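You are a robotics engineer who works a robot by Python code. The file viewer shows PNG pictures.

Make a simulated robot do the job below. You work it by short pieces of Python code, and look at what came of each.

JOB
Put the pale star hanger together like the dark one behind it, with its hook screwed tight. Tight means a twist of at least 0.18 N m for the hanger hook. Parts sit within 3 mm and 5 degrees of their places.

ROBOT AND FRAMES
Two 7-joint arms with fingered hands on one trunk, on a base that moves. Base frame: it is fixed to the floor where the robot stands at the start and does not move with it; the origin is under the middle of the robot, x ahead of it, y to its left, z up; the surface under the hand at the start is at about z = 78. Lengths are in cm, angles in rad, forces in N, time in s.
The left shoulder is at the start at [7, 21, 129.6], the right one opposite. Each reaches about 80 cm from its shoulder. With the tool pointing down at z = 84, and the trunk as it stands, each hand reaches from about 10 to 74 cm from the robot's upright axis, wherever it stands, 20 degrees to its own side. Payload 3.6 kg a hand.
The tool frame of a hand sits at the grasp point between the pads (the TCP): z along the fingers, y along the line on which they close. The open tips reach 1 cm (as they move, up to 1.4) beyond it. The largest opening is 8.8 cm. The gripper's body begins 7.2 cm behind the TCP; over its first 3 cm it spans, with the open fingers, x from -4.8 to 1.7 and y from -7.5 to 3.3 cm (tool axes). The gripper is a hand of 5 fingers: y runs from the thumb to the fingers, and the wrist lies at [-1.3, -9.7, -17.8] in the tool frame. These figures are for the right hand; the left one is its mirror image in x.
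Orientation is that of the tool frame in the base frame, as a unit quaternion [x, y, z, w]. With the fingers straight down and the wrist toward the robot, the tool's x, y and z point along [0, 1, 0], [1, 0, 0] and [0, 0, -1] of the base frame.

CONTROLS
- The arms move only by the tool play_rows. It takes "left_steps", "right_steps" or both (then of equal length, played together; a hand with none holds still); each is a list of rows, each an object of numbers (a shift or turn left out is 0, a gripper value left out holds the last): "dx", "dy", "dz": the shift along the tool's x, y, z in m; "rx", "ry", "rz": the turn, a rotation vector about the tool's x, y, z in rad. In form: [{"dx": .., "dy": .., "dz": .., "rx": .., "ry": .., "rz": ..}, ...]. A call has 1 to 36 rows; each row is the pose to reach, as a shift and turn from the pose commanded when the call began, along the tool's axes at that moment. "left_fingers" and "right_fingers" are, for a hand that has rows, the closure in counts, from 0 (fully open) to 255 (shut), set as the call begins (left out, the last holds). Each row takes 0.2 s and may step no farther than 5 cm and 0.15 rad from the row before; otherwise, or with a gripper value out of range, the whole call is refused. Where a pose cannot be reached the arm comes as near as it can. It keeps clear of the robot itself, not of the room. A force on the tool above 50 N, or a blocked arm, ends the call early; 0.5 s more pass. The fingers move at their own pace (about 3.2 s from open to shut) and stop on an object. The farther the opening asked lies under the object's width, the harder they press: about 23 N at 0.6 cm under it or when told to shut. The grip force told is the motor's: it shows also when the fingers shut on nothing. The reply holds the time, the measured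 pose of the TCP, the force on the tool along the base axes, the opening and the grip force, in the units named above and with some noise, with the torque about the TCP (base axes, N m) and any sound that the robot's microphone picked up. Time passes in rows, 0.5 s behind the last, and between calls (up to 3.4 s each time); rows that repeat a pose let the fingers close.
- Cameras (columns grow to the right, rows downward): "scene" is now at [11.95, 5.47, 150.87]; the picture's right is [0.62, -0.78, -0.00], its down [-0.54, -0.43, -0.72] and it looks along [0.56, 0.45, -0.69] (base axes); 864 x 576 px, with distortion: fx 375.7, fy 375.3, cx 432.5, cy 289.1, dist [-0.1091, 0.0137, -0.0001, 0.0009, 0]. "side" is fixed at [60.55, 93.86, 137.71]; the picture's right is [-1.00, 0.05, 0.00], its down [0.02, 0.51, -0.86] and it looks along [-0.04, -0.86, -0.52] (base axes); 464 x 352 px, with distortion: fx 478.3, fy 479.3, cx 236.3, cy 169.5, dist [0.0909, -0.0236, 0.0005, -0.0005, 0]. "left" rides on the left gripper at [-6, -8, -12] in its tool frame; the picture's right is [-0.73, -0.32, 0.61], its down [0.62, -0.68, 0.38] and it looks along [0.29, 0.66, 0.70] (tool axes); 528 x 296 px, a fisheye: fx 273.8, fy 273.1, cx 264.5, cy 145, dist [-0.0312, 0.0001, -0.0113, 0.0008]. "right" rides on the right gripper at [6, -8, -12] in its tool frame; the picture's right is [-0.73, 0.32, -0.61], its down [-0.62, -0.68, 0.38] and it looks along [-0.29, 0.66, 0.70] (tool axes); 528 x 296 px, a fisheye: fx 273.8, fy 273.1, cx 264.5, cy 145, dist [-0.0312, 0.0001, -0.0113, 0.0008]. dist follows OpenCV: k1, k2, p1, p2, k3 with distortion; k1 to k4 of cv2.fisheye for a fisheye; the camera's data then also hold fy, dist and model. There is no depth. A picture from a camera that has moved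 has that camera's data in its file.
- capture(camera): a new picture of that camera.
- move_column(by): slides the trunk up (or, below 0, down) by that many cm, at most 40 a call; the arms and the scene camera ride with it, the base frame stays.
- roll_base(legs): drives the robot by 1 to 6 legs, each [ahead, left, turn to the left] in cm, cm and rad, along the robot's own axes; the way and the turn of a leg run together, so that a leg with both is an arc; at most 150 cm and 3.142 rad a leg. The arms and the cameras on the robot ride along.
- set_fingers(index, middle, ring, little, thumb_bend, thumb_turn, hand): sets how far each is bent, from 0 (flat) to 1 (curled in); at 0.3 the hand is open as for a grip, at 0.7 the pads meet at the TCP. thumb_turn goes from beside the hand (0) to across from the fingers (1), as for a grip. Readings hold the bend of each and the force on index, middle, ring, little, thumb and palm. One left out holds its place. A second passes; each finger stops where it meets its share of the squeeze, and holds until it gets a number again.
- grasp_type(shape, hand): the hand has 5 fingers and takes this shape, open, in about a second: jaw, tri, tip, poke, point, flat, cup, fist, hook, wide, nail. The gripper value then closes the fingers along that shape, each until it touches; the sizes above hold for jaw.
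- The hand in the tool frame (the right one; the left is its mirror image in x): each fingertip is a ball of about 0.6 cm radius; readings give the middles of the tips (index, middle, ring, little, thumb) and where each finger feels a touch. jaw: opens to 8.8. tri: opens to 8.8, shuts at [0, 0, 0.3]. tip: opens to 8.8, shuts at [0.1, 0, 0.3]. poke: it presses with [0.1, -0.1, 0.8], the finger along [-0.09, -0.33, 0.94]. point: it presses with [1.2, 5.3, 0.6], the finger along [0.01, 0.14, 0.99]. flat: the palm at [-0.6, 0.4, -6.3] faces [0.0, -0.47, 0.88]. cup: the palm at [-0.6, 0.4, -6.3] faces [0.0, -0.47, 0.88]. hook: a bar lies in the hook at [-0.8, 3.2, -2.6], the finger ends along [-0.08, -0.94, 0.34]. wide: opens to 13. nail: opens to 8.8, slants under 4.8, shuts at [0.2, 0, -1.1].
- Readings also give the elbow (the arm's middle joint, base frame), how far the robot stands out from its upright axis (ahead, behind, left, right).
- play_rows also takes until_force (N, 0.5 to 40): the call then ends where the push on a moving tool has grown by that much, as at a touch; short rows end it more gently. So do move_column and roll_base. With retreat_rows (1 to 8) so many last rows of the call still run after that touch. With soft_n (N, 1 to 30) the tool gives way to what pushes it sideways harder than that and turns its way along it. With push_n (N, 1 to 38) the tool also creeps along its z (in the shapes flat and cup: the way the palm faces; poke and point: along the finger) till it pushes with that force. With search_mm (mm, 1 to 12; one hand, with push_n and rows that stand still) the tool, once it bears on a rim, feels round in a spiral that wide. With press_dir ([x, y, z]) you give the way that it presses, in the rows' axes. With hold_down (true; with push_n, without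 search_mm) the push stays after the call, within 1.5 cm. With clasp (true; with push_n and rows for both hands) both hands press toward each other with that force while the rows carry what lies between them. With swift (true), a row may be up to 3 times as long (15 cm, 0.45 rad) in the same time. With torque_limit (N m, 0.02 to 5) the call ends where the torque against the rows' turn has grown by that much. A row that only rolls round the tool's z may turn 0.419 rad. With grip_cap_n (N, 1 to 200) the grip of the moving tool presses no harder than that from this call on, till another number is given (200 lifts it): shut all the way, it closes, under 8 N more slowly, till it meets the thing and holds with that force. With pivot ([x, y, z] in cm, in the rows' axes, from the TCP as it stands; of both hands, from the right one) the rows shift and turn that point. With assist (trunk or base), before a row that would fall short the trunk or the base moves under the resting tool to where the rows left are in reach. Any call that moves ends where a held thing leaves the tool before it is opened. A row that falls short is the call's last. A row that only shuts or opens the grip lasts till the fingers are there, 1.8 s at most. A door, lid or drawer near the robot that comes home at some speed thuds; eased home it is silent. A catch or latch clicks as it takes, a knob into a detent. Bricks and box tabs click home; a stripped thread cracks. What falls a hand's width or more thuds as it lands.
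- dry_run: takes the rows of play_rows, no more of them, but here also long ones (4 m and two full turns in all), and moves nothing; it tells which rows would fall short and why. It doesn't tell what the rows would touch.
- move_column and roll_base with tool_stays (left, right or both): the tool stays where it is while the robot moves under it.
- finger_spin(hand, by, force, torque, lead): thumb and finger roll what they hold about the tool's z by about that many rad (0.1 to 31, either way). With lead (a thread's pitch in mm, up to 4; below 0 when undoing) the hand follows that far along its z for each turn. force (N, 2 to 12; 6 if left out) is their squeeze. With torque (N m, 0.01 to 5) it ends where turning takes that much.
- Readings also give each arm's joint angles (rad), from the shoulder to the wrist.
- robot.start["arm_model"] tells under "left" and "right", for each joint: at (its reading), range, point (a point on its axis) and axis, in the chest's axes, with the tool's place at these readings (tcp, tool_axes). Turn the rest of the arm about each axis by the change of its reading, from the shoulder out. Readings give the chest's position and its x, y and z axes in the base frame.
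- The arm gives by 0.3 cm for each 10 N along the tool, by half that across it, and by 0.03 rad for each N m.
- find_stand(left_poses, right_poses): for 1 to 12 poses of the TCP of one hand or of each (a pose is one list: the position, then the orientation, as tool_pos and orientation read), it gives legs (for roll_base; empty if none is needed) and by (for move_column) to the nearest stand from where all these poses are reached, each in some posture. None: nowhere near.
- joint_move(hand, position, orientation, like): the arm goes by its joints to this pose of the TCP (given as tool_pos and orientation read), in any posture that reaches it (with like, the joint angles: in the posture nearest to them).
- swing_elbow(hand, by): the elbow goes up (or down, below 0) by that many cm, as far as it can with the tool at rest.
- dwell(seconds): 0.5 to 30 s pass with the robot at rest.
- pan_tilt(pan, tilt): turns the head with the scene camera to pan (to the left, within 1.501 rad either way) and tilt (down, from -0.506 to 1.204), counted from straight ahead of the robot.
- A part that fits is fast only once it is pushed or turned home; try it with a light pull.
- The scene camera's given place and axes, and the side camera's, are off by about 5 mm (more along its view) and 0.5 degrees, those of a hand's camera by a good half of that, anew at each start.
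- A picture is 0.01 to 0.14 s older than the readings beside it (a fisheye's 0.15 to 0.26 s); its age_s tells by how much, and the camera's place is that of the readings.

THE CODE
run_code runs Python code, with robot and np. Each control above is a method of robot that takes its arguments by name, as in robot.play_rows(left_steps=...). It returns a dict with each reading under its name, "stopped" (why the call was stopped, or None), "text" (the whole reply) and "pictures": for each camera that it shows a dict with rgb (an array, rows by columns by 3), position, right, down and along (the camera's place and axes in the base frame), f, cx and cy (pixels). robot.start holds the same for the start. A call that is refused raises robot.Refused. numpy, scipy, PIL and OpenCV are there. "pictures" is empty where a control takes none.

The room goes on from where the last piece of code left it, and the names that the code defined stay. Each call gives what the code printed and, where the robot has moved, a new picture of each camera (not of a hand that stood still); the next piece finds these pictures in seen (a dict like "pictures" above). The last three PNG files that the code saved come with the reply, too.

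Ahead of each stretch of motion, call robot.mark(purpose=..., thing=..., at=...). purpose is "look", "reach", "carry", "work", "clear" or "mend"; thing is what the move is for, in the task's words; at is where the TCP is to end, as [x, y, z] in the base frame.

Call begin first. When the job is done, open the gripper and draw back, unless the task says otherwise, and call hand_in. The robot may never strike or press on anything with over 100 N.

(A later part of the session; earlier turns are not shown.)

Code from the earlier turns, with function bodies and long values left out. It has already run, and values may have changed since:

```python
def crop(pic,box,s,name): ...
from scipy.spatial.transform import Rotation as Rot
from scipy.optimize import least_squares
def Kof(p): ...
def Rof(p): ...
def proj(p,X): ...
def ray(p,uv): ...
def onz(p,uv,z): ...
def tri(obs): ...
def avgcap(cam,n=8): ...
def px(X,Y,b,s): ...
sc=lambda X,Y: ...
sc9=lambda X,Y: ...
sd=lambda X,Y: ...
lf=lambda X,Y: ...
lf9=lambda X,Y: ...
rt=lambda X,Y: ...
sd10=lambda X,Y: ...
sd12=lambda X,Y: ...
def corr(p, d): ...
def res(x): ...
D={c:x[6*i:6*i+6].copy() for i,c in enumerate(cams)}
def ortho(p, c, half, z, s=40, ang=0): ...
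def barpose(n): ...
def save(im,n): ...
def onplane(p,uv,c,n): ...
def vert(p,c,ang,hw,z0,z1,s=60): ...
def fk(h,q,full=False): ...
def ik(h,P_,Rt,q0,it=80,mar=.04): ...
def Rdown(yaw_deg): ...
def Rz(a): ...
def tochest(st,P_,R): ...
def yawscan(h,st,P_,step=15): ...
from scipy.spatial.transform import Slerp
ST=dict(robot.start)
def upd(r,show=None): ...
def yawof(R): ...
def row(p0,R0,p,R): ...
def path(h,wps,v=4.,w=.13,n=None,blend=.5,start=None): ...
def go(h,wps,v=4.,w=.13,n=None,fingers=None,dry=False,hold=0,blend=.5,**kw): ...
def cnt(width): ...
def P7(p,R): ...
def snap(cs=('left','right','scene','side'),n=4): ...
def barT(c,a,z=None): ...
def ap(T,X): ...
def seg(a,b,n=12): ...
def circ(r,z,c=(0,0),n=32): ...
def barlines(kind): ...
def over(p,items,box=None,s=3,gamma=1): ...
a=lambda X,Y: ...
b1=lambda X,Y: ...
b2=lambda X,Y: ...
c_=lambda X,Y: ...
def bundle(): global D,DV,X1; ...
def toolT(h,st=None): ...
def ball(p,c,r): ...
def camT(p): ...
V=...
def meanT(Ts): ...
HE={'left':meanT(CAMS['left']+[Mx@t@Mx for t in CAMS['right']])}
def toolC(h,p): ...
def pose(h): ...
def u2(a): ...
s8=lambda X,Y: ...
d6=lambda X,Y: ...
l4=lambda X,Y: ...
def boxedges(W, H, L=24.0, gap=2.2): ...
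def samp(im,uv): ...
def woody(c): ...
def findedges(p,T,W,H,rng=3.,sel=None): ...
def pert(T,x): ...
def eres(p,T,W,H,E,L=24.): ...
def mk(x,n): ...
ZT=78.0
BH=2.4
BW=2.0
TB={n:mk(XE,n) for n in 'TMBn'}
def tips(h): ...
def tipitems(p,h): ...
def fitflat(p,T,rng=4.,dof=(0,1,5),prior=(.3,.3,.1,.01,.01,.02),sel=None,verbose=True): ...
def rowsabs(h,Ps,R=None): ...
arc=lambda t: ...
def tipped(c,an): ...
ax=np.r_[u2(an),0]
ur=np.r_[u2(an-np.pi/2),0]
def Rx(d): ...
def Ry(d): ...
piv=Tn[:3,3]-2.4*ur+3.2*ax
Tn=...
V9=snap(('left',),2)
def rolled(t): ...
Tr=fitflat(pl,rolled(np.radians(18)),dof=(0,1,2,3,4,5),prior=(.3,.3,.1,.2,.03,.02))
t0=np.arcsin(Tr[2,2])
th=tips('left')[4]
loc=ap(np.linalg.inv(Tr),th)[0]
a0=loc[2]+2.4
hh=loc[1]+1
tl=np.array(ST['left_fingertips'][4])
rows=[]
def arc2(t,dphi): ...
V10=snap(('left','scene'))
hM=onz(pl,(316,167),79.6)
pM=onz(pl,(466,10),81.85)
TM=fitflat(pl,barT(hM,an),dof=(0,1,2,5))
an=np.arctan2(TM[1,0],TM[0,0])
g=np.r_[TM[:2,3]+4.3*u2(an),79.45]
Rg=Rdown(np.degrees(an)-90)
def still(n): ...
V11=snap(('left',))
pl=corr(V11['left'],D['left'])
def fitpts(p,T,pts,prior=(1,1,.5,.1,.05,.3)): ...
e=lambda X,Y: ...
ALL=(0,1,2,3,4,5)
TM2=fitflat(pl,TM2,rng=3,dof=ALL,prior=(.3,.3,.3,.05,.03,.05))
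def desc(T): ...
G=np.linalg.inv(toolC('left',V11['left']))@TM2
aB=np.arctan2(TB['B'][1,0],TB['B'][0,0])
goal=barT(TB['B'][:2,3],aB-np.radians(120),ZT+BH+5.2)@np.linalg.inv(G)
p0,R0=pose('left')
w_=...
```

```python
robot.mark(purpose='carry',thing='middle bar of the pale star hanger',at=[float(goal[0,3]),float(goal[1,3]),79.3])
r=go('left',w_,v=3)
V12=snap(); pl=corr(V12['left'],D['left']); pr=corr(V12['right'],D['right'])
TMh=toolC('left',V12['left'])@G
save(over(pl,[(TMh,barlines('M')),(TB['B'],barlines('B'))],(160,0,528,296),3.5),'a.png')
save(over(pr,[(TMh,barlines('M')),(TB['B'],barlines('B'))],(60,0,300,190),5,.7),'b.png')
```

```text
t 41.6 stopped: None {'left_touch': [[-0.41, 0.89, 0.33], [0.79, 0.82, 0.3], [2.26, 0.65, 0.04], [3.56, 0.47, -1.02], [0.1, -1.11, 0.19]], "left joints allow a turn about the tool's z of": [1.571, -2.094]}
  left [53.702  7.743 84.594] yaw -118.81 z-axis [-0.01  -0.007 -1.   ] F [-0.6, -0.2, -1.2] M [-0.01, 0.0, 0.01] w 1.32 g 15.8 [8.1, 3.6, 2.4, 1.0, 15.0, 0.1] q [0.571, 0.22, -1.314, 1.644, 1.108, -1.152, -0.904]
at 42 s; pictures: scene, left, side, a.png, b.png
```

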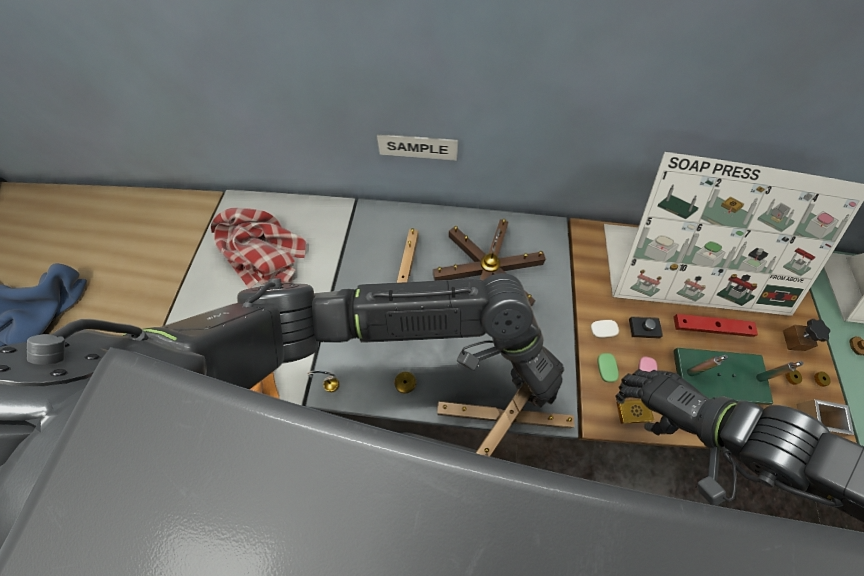

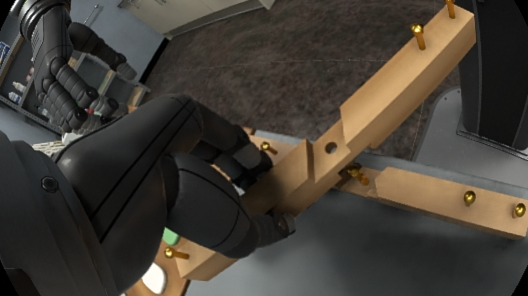

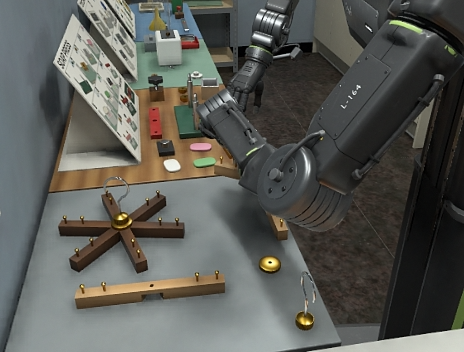

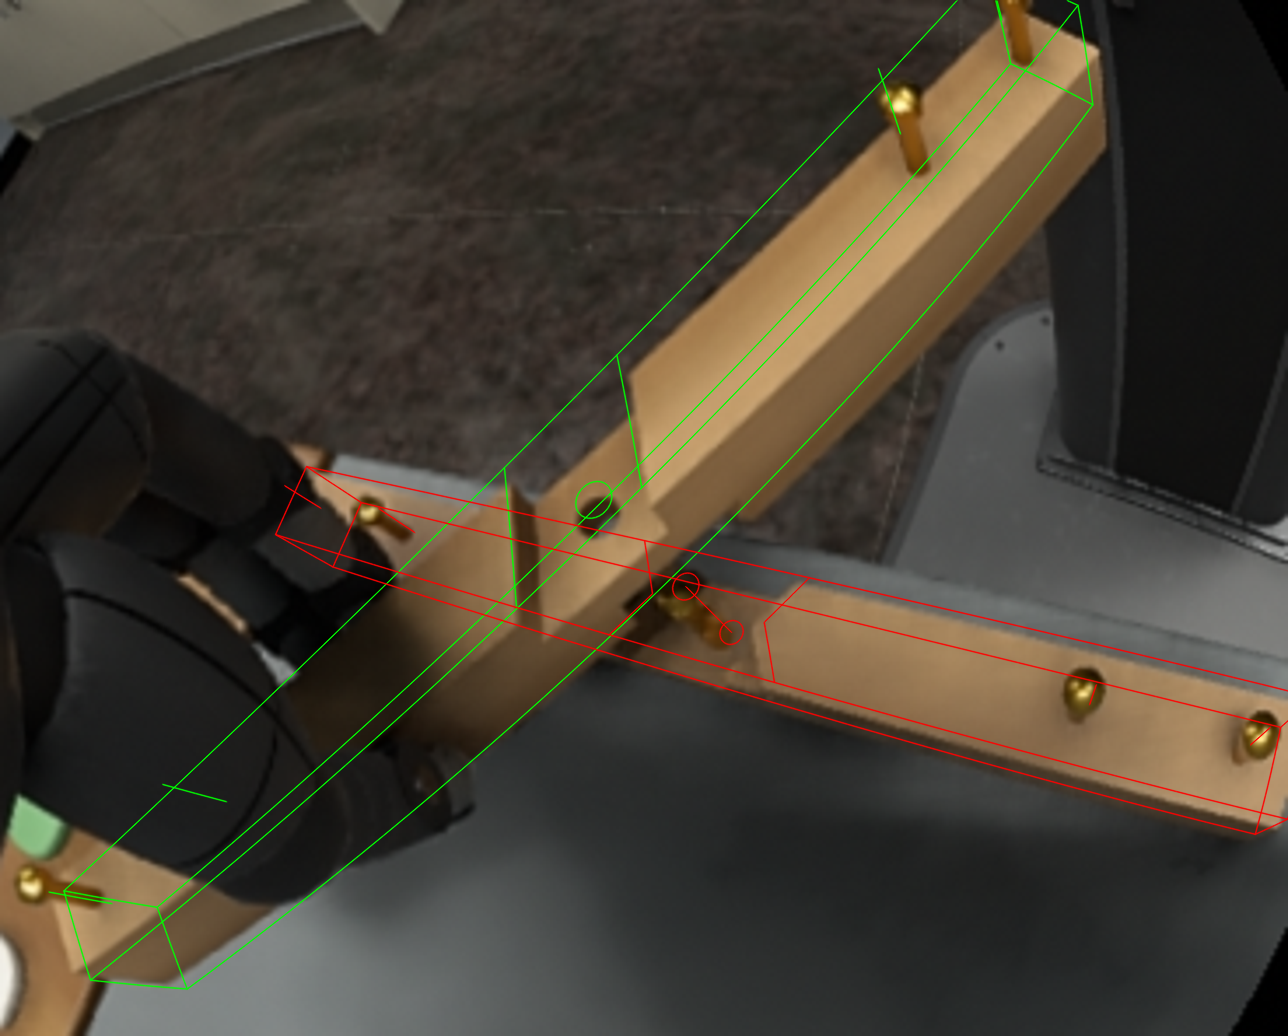

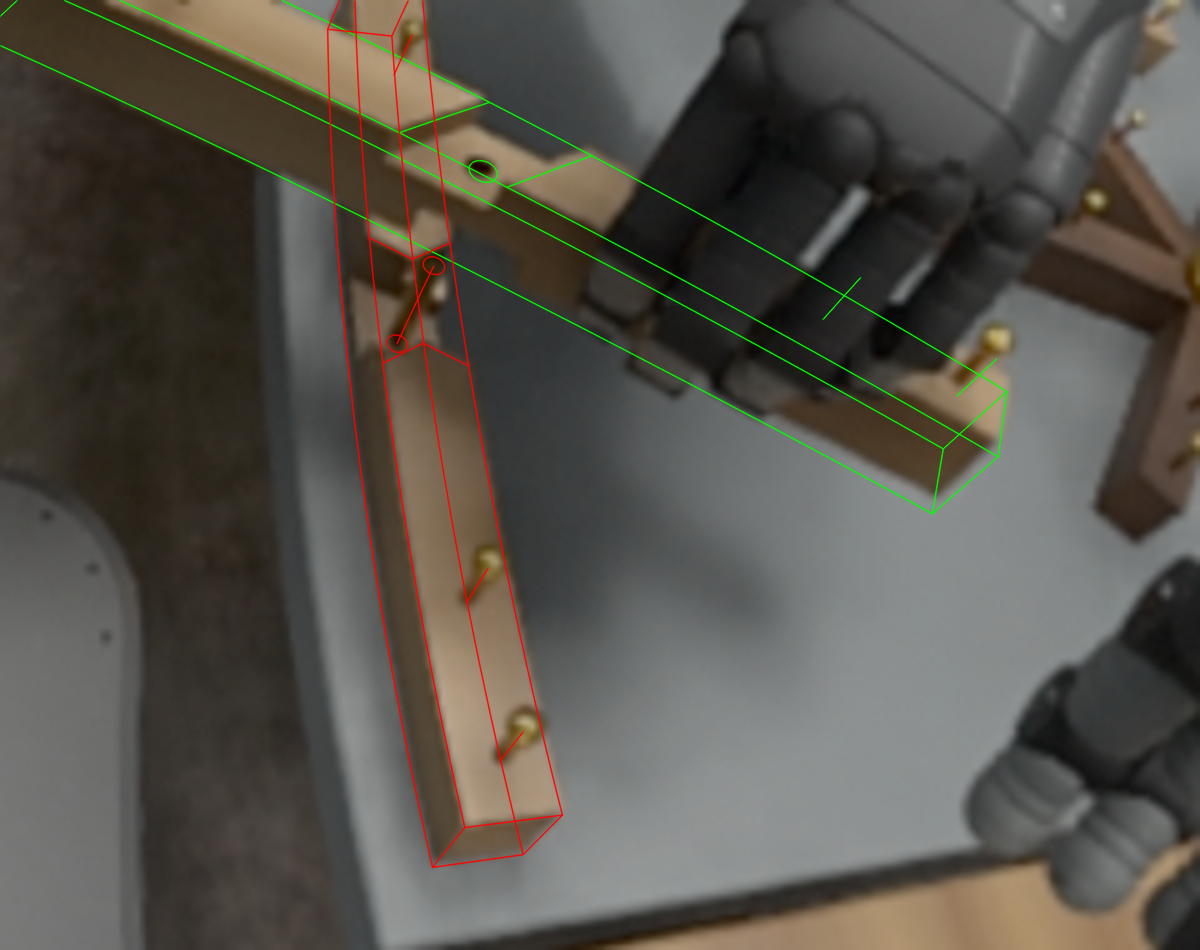

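```python
def hitsbox(o,X,T,m=.15):
    Ti=np.linalg.inv(T); a=ap(Ti,o)[0]; b=ap(Ti,X); d=b-a; lo=np.array([-12-m,-1-m,-BH-m]); hi=np.array([12+m,1+m,m])
    with np.errstate(divide='ignore',invalid='ignore'):
        t1=(lo-a)/d; t2=(hi-a)/d
    tn=np.nanmax(np.minimum(t1,t2),1); tf=np.nanmin(np.maximum(t1,t2),1); return (tn<tf)&(tn<1)&(tf>0)
def joint(views,Tm,fixed,pts=(),rngs=(5,3,2,1.5),mprior=(.5,.5,.5,.05,.05,.05),pw=3):
    # views: list of pictures; pts: (view index, 'm' or fixed T, local point, uv)
    nv=len(views); x=np.zeros(6+6*nv); pri=np.r_[mprior,np.tile([.15,.15,.15,.004,.004,.004],nv)]
    def un(x): return pert(Tm,x[:6]),[corr(v,x[6+6*i:12+6*i]) for i,v in enumerate(views)]
    def pres(T,vs): return [pw*(proj(vs[i],ap(T if isinstance(o,str) else o,np.array(a,float)))[0]-uv) for i,o,a,uv in pts]
    if len(pts):
        x=least_squares(lambda x:np.concatenate(pres(*un(x))+[x/pri]),x,x_scale=pri).x
    for rg in rngs:
        T,vs=un(x); objs=[T]+list(fixed); Es=[]
        for i,v in enumerate(vs):
            for j,o in enumerate(objs):
                sel=lambda Pn:~np.any([hitsbox(v['position'],ap(o,Pn),oo) for k,oo in enumerate(objs) if k!=j] or [np.zeros(len(Pn),bool)],0)
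                E=findedges(v,o,BW,BH,rg if v['model']=='fisheye' else min(rg,2),sel); Es.append((i,j,boxedges(BW,BH)[0][E[0]],E))
        def f(x):
            T,vs=un(x); objs=[T]+list(fixed)
            e=np.concatenate([np.sum((proj(vs[i],ap(objs[j],Pn))-E[1])*E[2],1) for i,j,Pn,E in Es if len(Pn)]); c=max(.4,rg/4)
            return np.concatenate([np.sign(e)*c*np.sqrt(np.log1p((e/c)**2))]+pres(T,vs)+[x/pri])
        s=least_squares(f,x,x_scale=pri); x=s.x
    T,vs=un(x); print('edges',[(i,j,len(Pn)) for i,j,Pn,E in Es],'med %.2f'%np.median(np.abs(s.fun)),'pts',np.round(np.array(pres(T,vs))/pw,1).tolist())
    return T,vs
def toolF(h,v):
    # tool pose from a fitted (corrected) view
    Q=np.eye(4); Q[:3,3]=D[h][:3]; Q[:3,:3]=Rot.from_rotvec(D[h][3:]).as_matrix(); return camT(v)@np.linalg.inv(HE[h]@Q)
f5=lambda X,Y:px(X,Y,(60,0),5); B=TB['B']
pts=[(0,'m',(0,0,-.8),e(598,517)),(0,'m',(-7.52,0,1.45),e(901,103)),(0,'m',(10.83,0,1.45),e(30,884)),(0,B,(7.52,0,1.45),e(1084,689)),(0,B,(10.83,0,1.45),e(1258,734)),(0,B,(-7.52,0,1.45),e(368,512)),
(1,'m',(0,0,-.8),f5(481,170)),(1,'m',(10.83,0,1.45),f5(997,340)),(1,B,(-7.52,0,1.45),f5(490,561)),(1,B,(-10.83,0,1.45),f5(525,724)),(1,B,(7.52,0,1.45),f5(412,30))]
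TMh,vs=joint([pl,pr,corr(V12['scene'],D['scene'])],TMh,[B],pts,rngs=(3,2,1.5))
print(desc(TMh),'|',desc(B)); Tt=toolF('left',vs[0]); G=np.linalg.inv(Tt)@TMh; print(G); print(Tt[:3,3]-pose('left')[0])
save(over(vs[0],[(TMh,barlines('M')),(B,barlines('B'))],(280,100,420,220),9,.8),'a.png')
save(over(vs[1],[(TMh,barlines('M')),(B,barlines('B'))],(100,0,200,100),10,.7),'b.png')
crop(V12['left'],(320,140,400,210),14,'c.png')
```

```text
edges [(0, 0, 115), (0, 1, 60), (1, 0, 15), (1, 1, 56), (2, 0, 18), (2, 1, 51)] med 0.17 pts [[-0.2, -0.1], [0.0, 0.0], [0.4, 0.3], [-0.2, 0.4], [0.4, 0.1], [-0.0, -0.3], [-0.2, -0.5], [0.2, 0.1], [-0.0, 0.2], [0.0, 0.2], [0.2, 0.1]]
pos [49.671  9.792 85.493] yaw -23.14 up [-0.037  0.03   0.999] | pos [49.772  9.898 80.39 ] yaw 97.91 up [0. 0. 1.]
[[ 0.994 -0.098 -0.056 -4.305]
 [-0.098 -0.995  0.002  0.25 ]
 [-0.056  0.004 -0.998 -0.841]
 [ 0.     0.     0.     1.   ]]
[-0.148  0.191  0.014]
at 42 s; pictures: a.png, b.png, c.png
```

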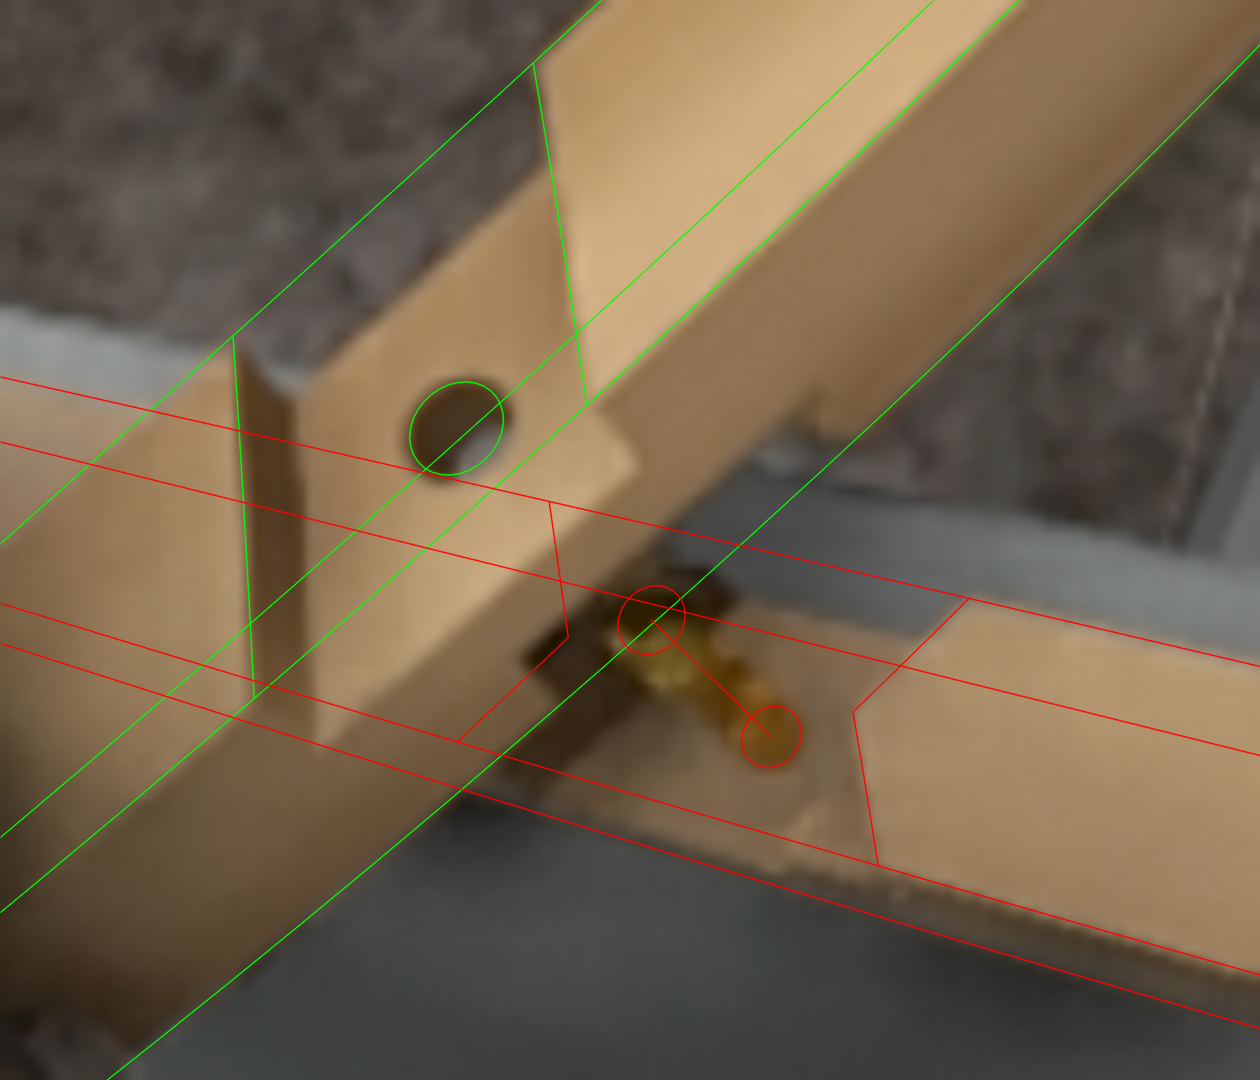

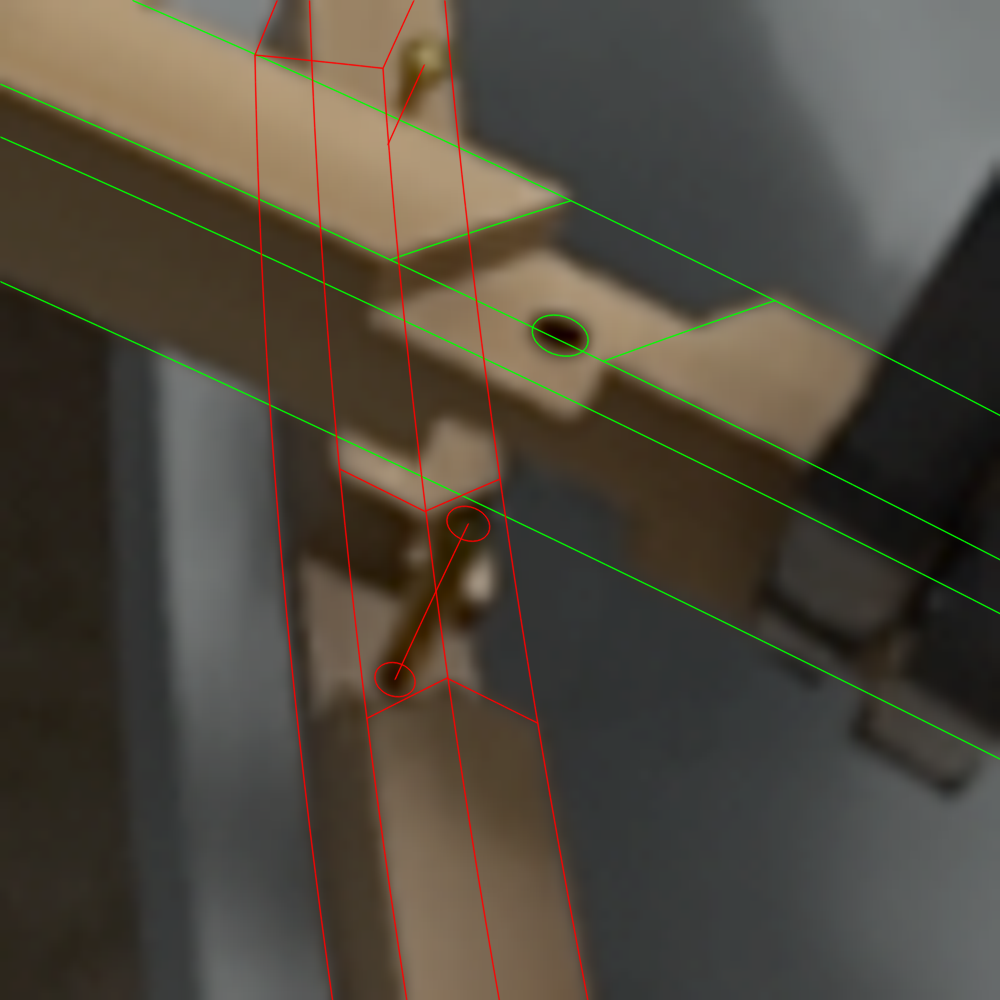

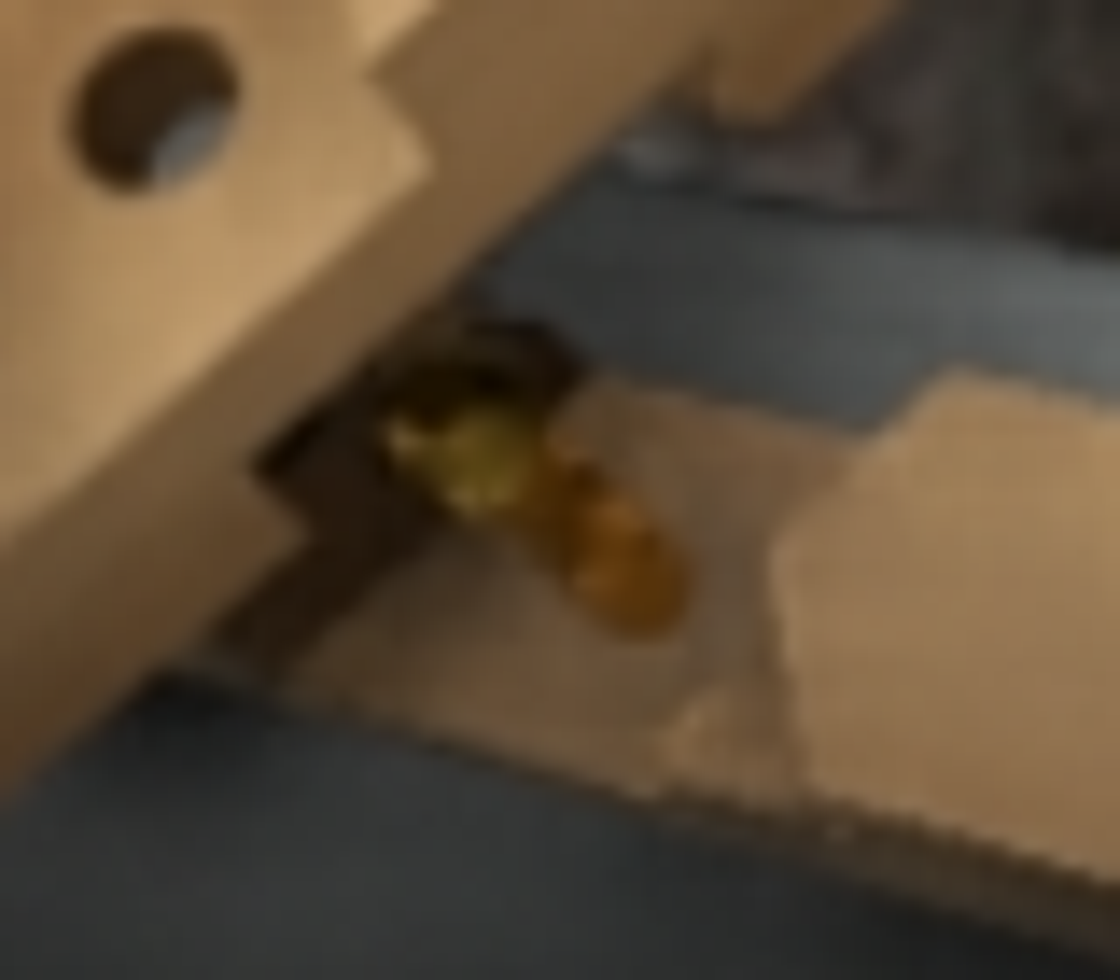

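```python
def relrows(Tt,goals): return [row(Tt[:3,3],Tt[:3,:3],g[:3,3],g[:3,:3]) for g in goals]
def interpT(A,B_,f): T=np.eye(4); T[:3,3]=A[:3,3]*(1-f)+B_[:3,3]*f; T[:3,:3]=Slerp([0,1],Rot.from_matrix([A[:3,:3],B_[:3,:3]]))(f).as_matrix(); return T
def Mgoal(z,da=-120): return barT(B[:2,3],np.arctan2(B[1,0],B[0,0])+np.radians(da),z)
gl=Mgoal(83.65)@np.linalg.inv(G)
r=upd(robot.play_rows(left_steps=relrows(Tt,[interpT(Tt,gl,f) for f in (.25,.6,.88,1)])),['left'])
def measure(fixed,kind,rngs=(5,3,2,1.5),off=None):
    global V,TMh,vs,Tt,G,OFF
    V=snap(('left','right','scene')); pl=corr(V['left'],D['left']); pl['position']=pl['position']+OFF
    TMh,vs=joint([pl,corr(V['right'],D['right']),corr(V['scene'],D['scene'])],toolF('left',pl)@G,fixed,rngs=rngs,mprior=(.1,.1,.2,.03,.03,.03))
    Tt=toolF('left',vs[0]); G=np.linalg.inv(Tt)@TMh; OFF=Tt[:3,3]-pose('left')[0]; print(desc(TMh),'|',desc(fixed[0])); print(G[:3],OFF)
    its=[(TMh,barlines(kind)),(fixed[0],barlines('B'))]+[(f,barlines('M')) for f in fixed[1:]]
    save(over(vs[0],its,(160,0,528,296),3.5,.8),'a.png')
    save(np.hstack([over(vs[0],its,(290,100,390,200),7,.8),over(vs[1],its,(100,0,200,100),7,.7)]),'b.png')
OFF=np.array([-.148,.191,.014]); measure([B],'M')
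```

```text
t 42.8 stopped: None {'left_touch': [[-0.45, 0.89, 0.28], [0.83, 0.72, 0.31], [2.28, 0.67, 0.02], [3.57, 0.49, -1.07], [0.11, -1.1, 0.16]], "left joints allow a turn about the tool's z of": [1.396, -2.094]}
  left [53.664  8.162 82.652] yaw -118.06 z-axis [-0.048  0.026 -0.999] F [0.3, 0.0, -1.4] M [0.0, -0.04, -0.01] w 1.4 g 16.0 [8.2, 3.1, 2.7, 1.0, 14.8, 0.0] q [0.562, 0.197, -1.318, 1.555, 1.133, -1.147, -0.934]
edges [(0, 0, 117), (0, 1, 84), (1, 0, 24), (1, 1, 63), (2, 0, 17), (2, 1, 52)] med 0.10 pts []
pos [49.574 10.02  83.68 ] yaw -22.44 up [-0.008  0.015  1.   ] | pos [49.772  9.898 80.39 ] yaw 97.91 up [0. 0. 1.]
[[ 0.993 -0.095 -0.068 -4.331]
 [-0.095 -0.995 -0.008  0.212]
 [-0.066  0.015 -0.998 -0.815]] [-0.209  0.04  -0.019]
at 43 s; pictures: scene, left, side, a.png, b.png
```

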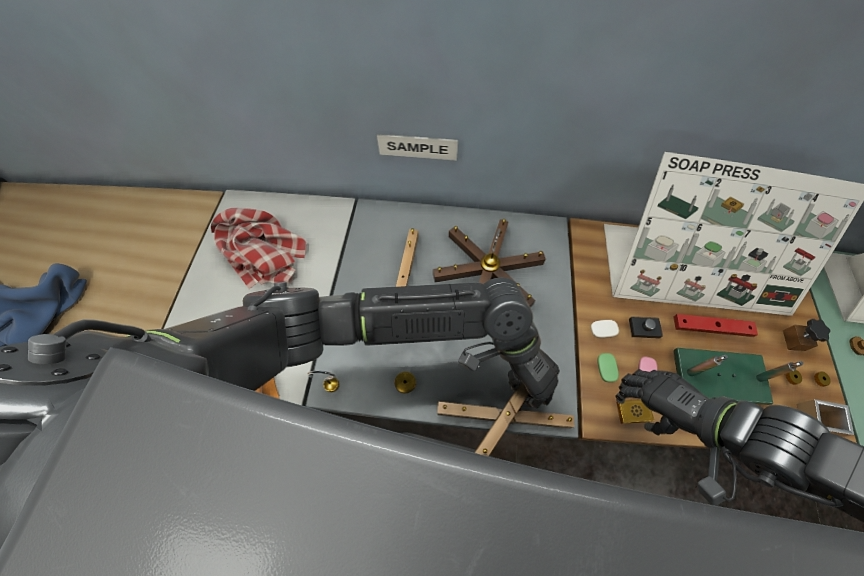

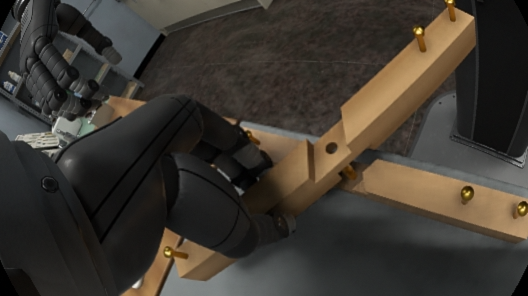

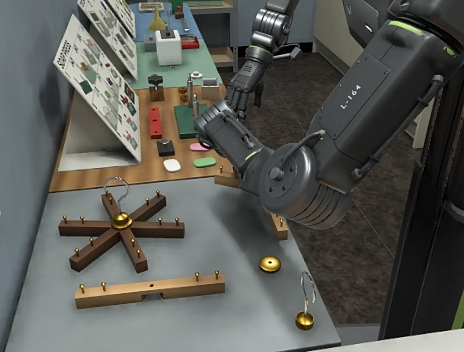

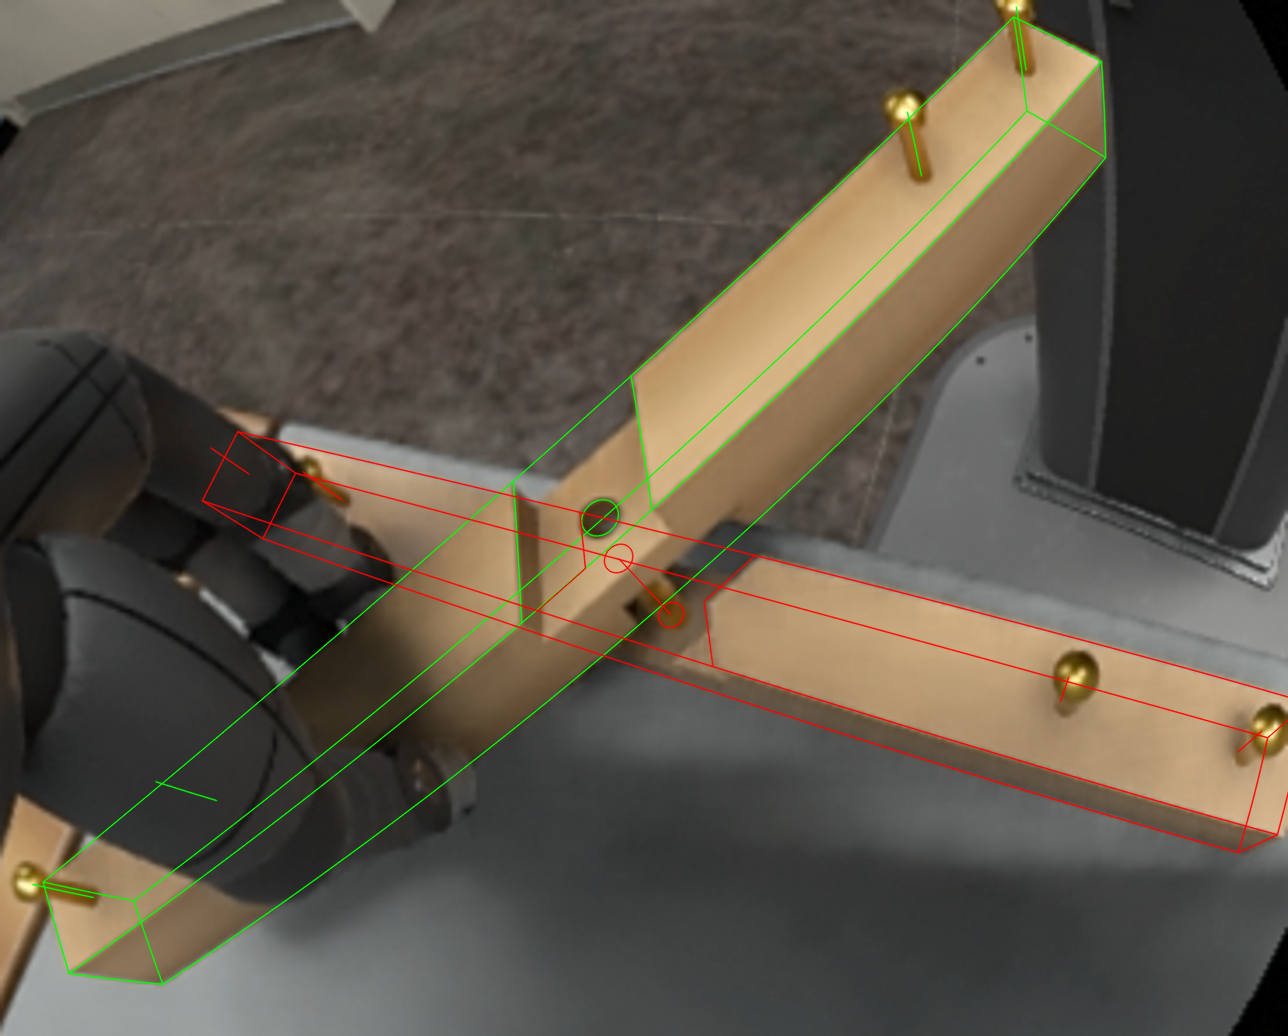

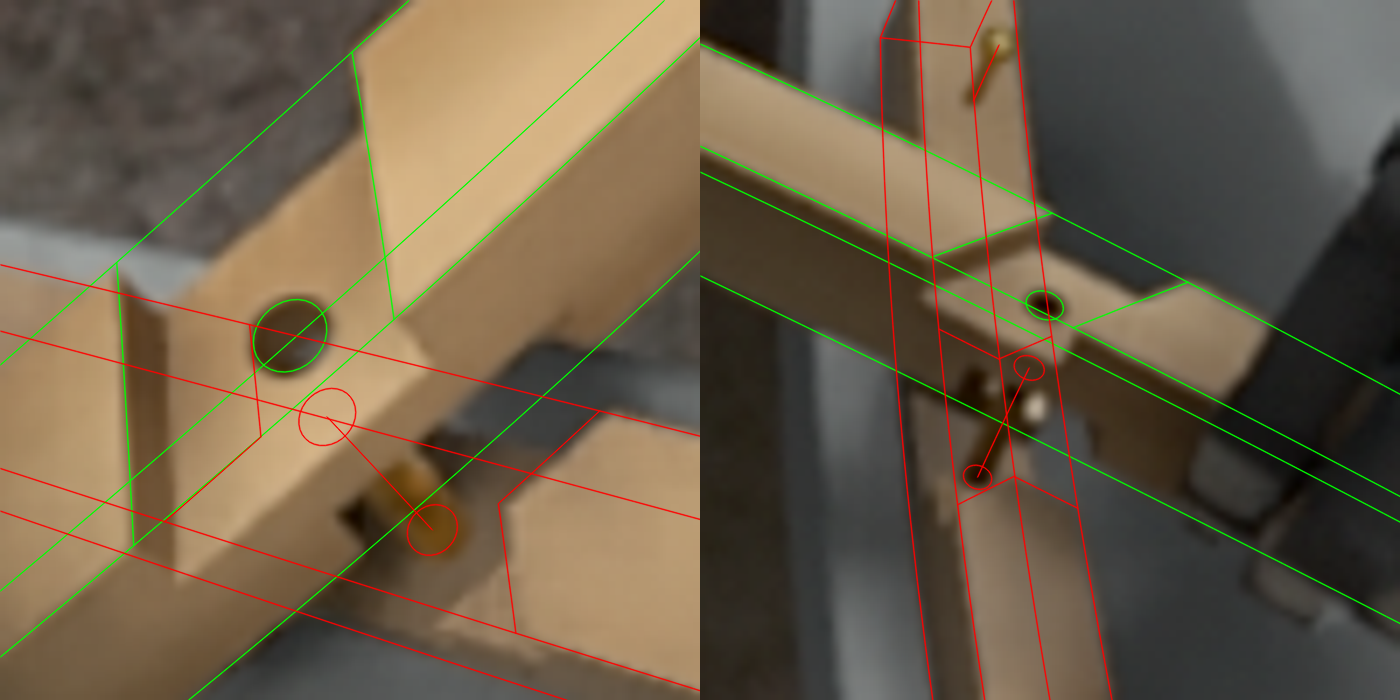

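```python
gl=Mgoal(83.35); gl[1,3]+=.03; gl=gl@np.linalg.inv(G)
r=upd(robot.play_rows(left_steps=relrows(Tt,[interpT(Tt,gl,f) for f in (.6,1)])),['left'])
measure([B],'M')
```

```text
t 43.9 stopped: None {'left_touch': [[-0.49, 0.87, 0.31], [0.87, 0.8, 0.24], [2.3, 0.58, 0.03], [3.57, 0.42, -1.04], [0.15, -1.2, 0.22]], "left joints allow a turn about the tool's z of": [1.396, -1.92]}
  left [53.927  8.323 82.156] yaw -117.49 z-axis [-0.059  0.04  -0.998] F [-0.5, 0.7, -0.9] M [-0.01, -0.03, -0.02] w 1.4 g 16.0 [8.4, 3.1, 2.4, 1.0, 14.8, 0.0] q [0.564, 0.187, -1.318, 1.527, 1.136, -1.152, -0.932]
edges [(0, 0, 117), (0, 1, 93), (1, 0, 25), (1, 1, 74), (2, 0, 18), (2, 1, 53)] med 0.10 pts []
pos [49.788 10.035 83.274] yaw -21.86 up [0.002 0.001 1.   ] | pos [49.772  9.898 80.39 ] yaw 97.91 up [0. 0. 1.]
[[ 0.993 -0.095 -0.068 -4.348]
 [-0.096 -0.995 -0.009  0.215]
 [-0.067  0.015 -0.998 -0.817]] [-0.235 -0.058  0.002]
at 44 s; pictures: scene, left, side, a.png, b.png
```

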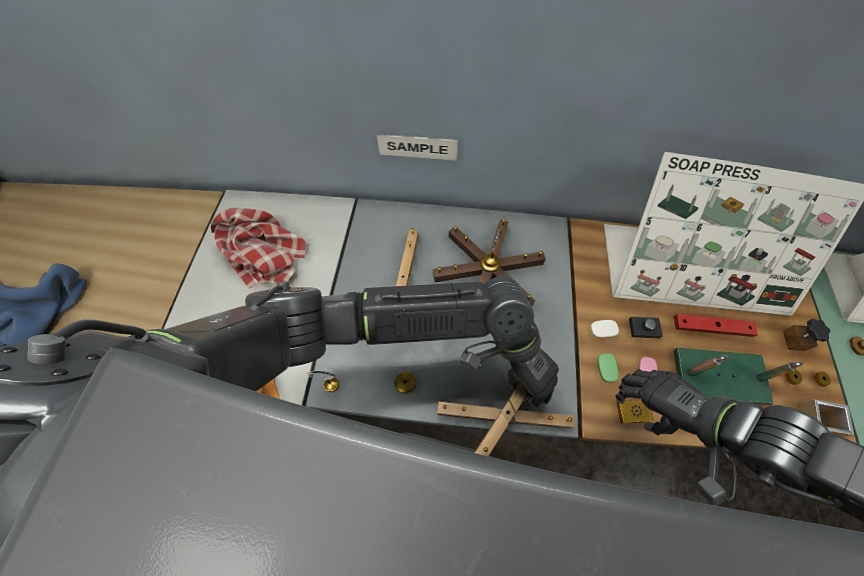

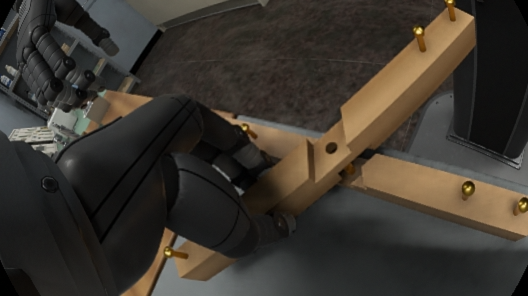

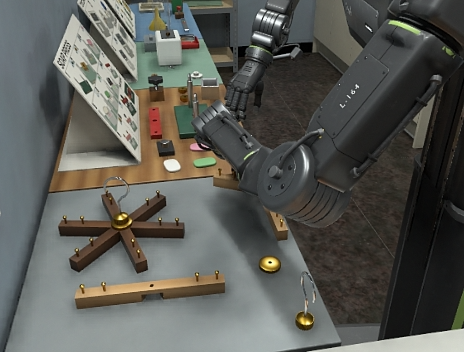

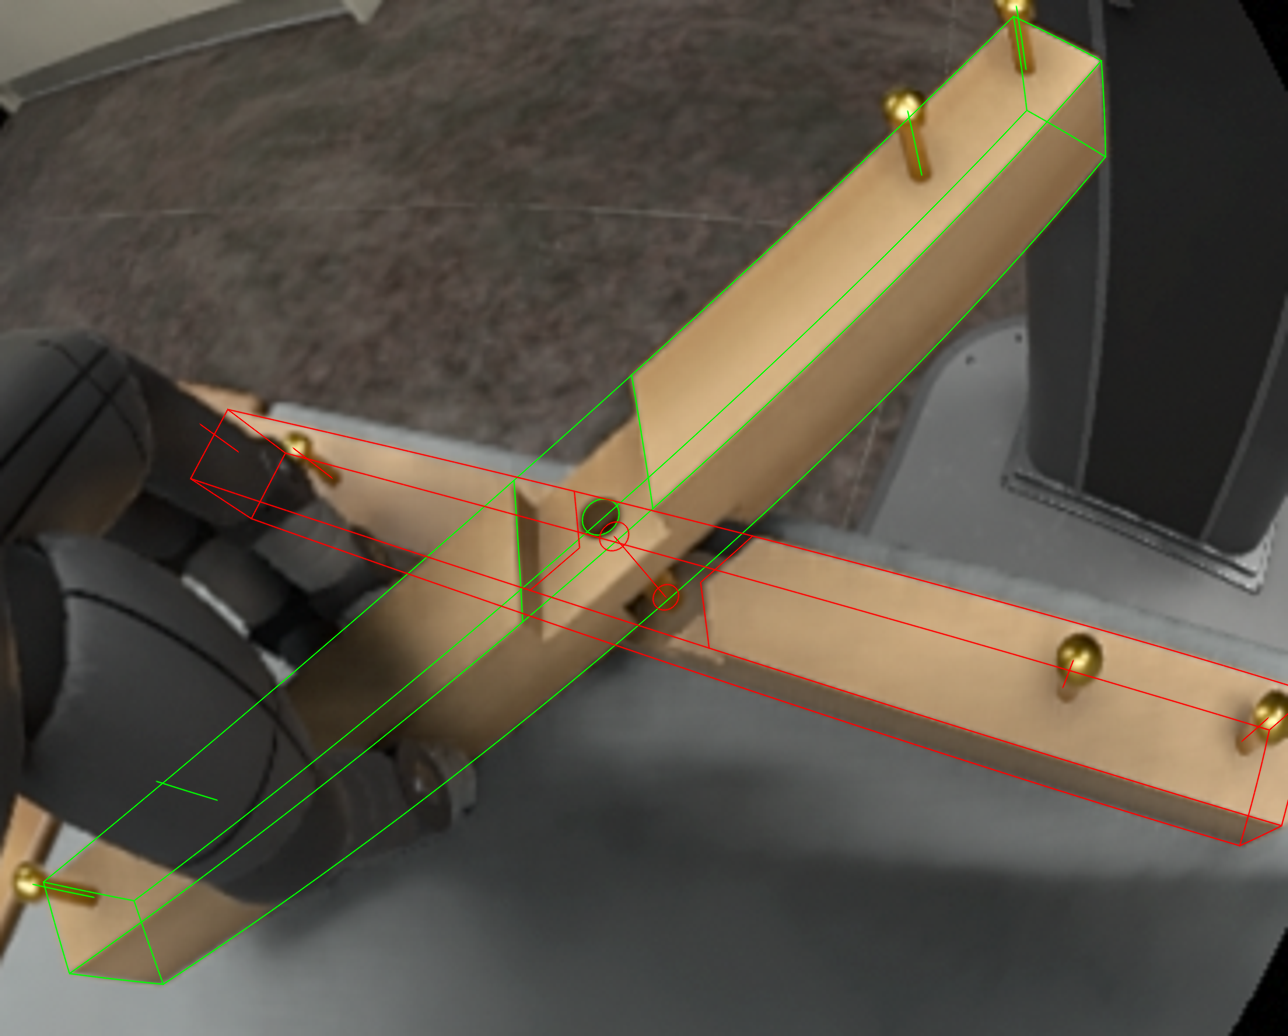

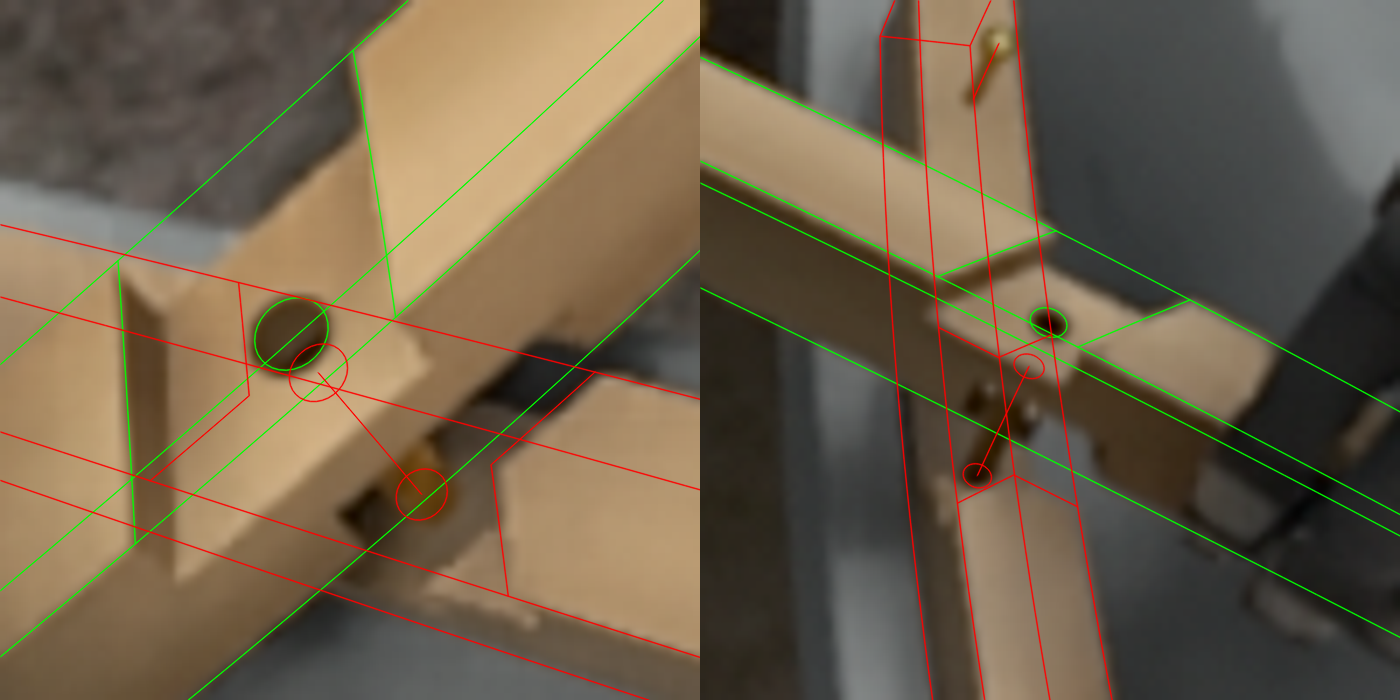

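```python
def shiftT(T,d): Q=T.copy(); Q[:3,3]+=d; return Q
gs=[shiftT(Tt,[-.01,-.11,-z]) for z in (.03,.12,.28,.5,.75,1.0)]
r=upd(robot.play_rows(left_steps=relrows(Tt,gs),until_force=4),['left'])
measure([B],'M')
```

```text
t 45.7 stopped: None {'left_touch': [[-0.5, 0.96, 0.18], [0.88, 0.76, 0.35], [2.32, 0.7, 0.01], [3.55, 0.49, -0.97], [-0.03, -1.16, 0.19]], "left joints allow a turn about the tool's z of": [1.222, -1.92]}
  left [53.905  8.077 81.177] yaw -117.51 z-axis [-0.059  0.042 -0.997] F [-0.3, 0.0, -0.5] M [-0.01, -0.03, 0.02] w 1.34 g 16.4 [8.9, 2.9, 2.7, 1.3, 15.5, 0.0] q [0.557, 0.176, -1.321, 1.489, 1.14, -1.134, -0.96]
edges [(0, 0, 109), (0, 1, 89), (1, 0, 26), (1, 1, 75), (2, 0, 18), (2, 1, 53)] med 0.10 pts []
pos [49.828  9.867 82.604] yaw -21.76 up [ 0.057 -0.025  0.998] | pos [49.772  9.898 80.39 ] yaw 97.91 up [0. 0. 1.]
[[ 0.995 -0.099 -0.01  -4.32 ]
 [-0.099 -0.995 -0.015  0.226]
 [-0.008  0.016 -1.    -1.118]] [-0.215  0.053  0.004]
at 46 s; pictures: scene, left, side, a.png, b.png
```

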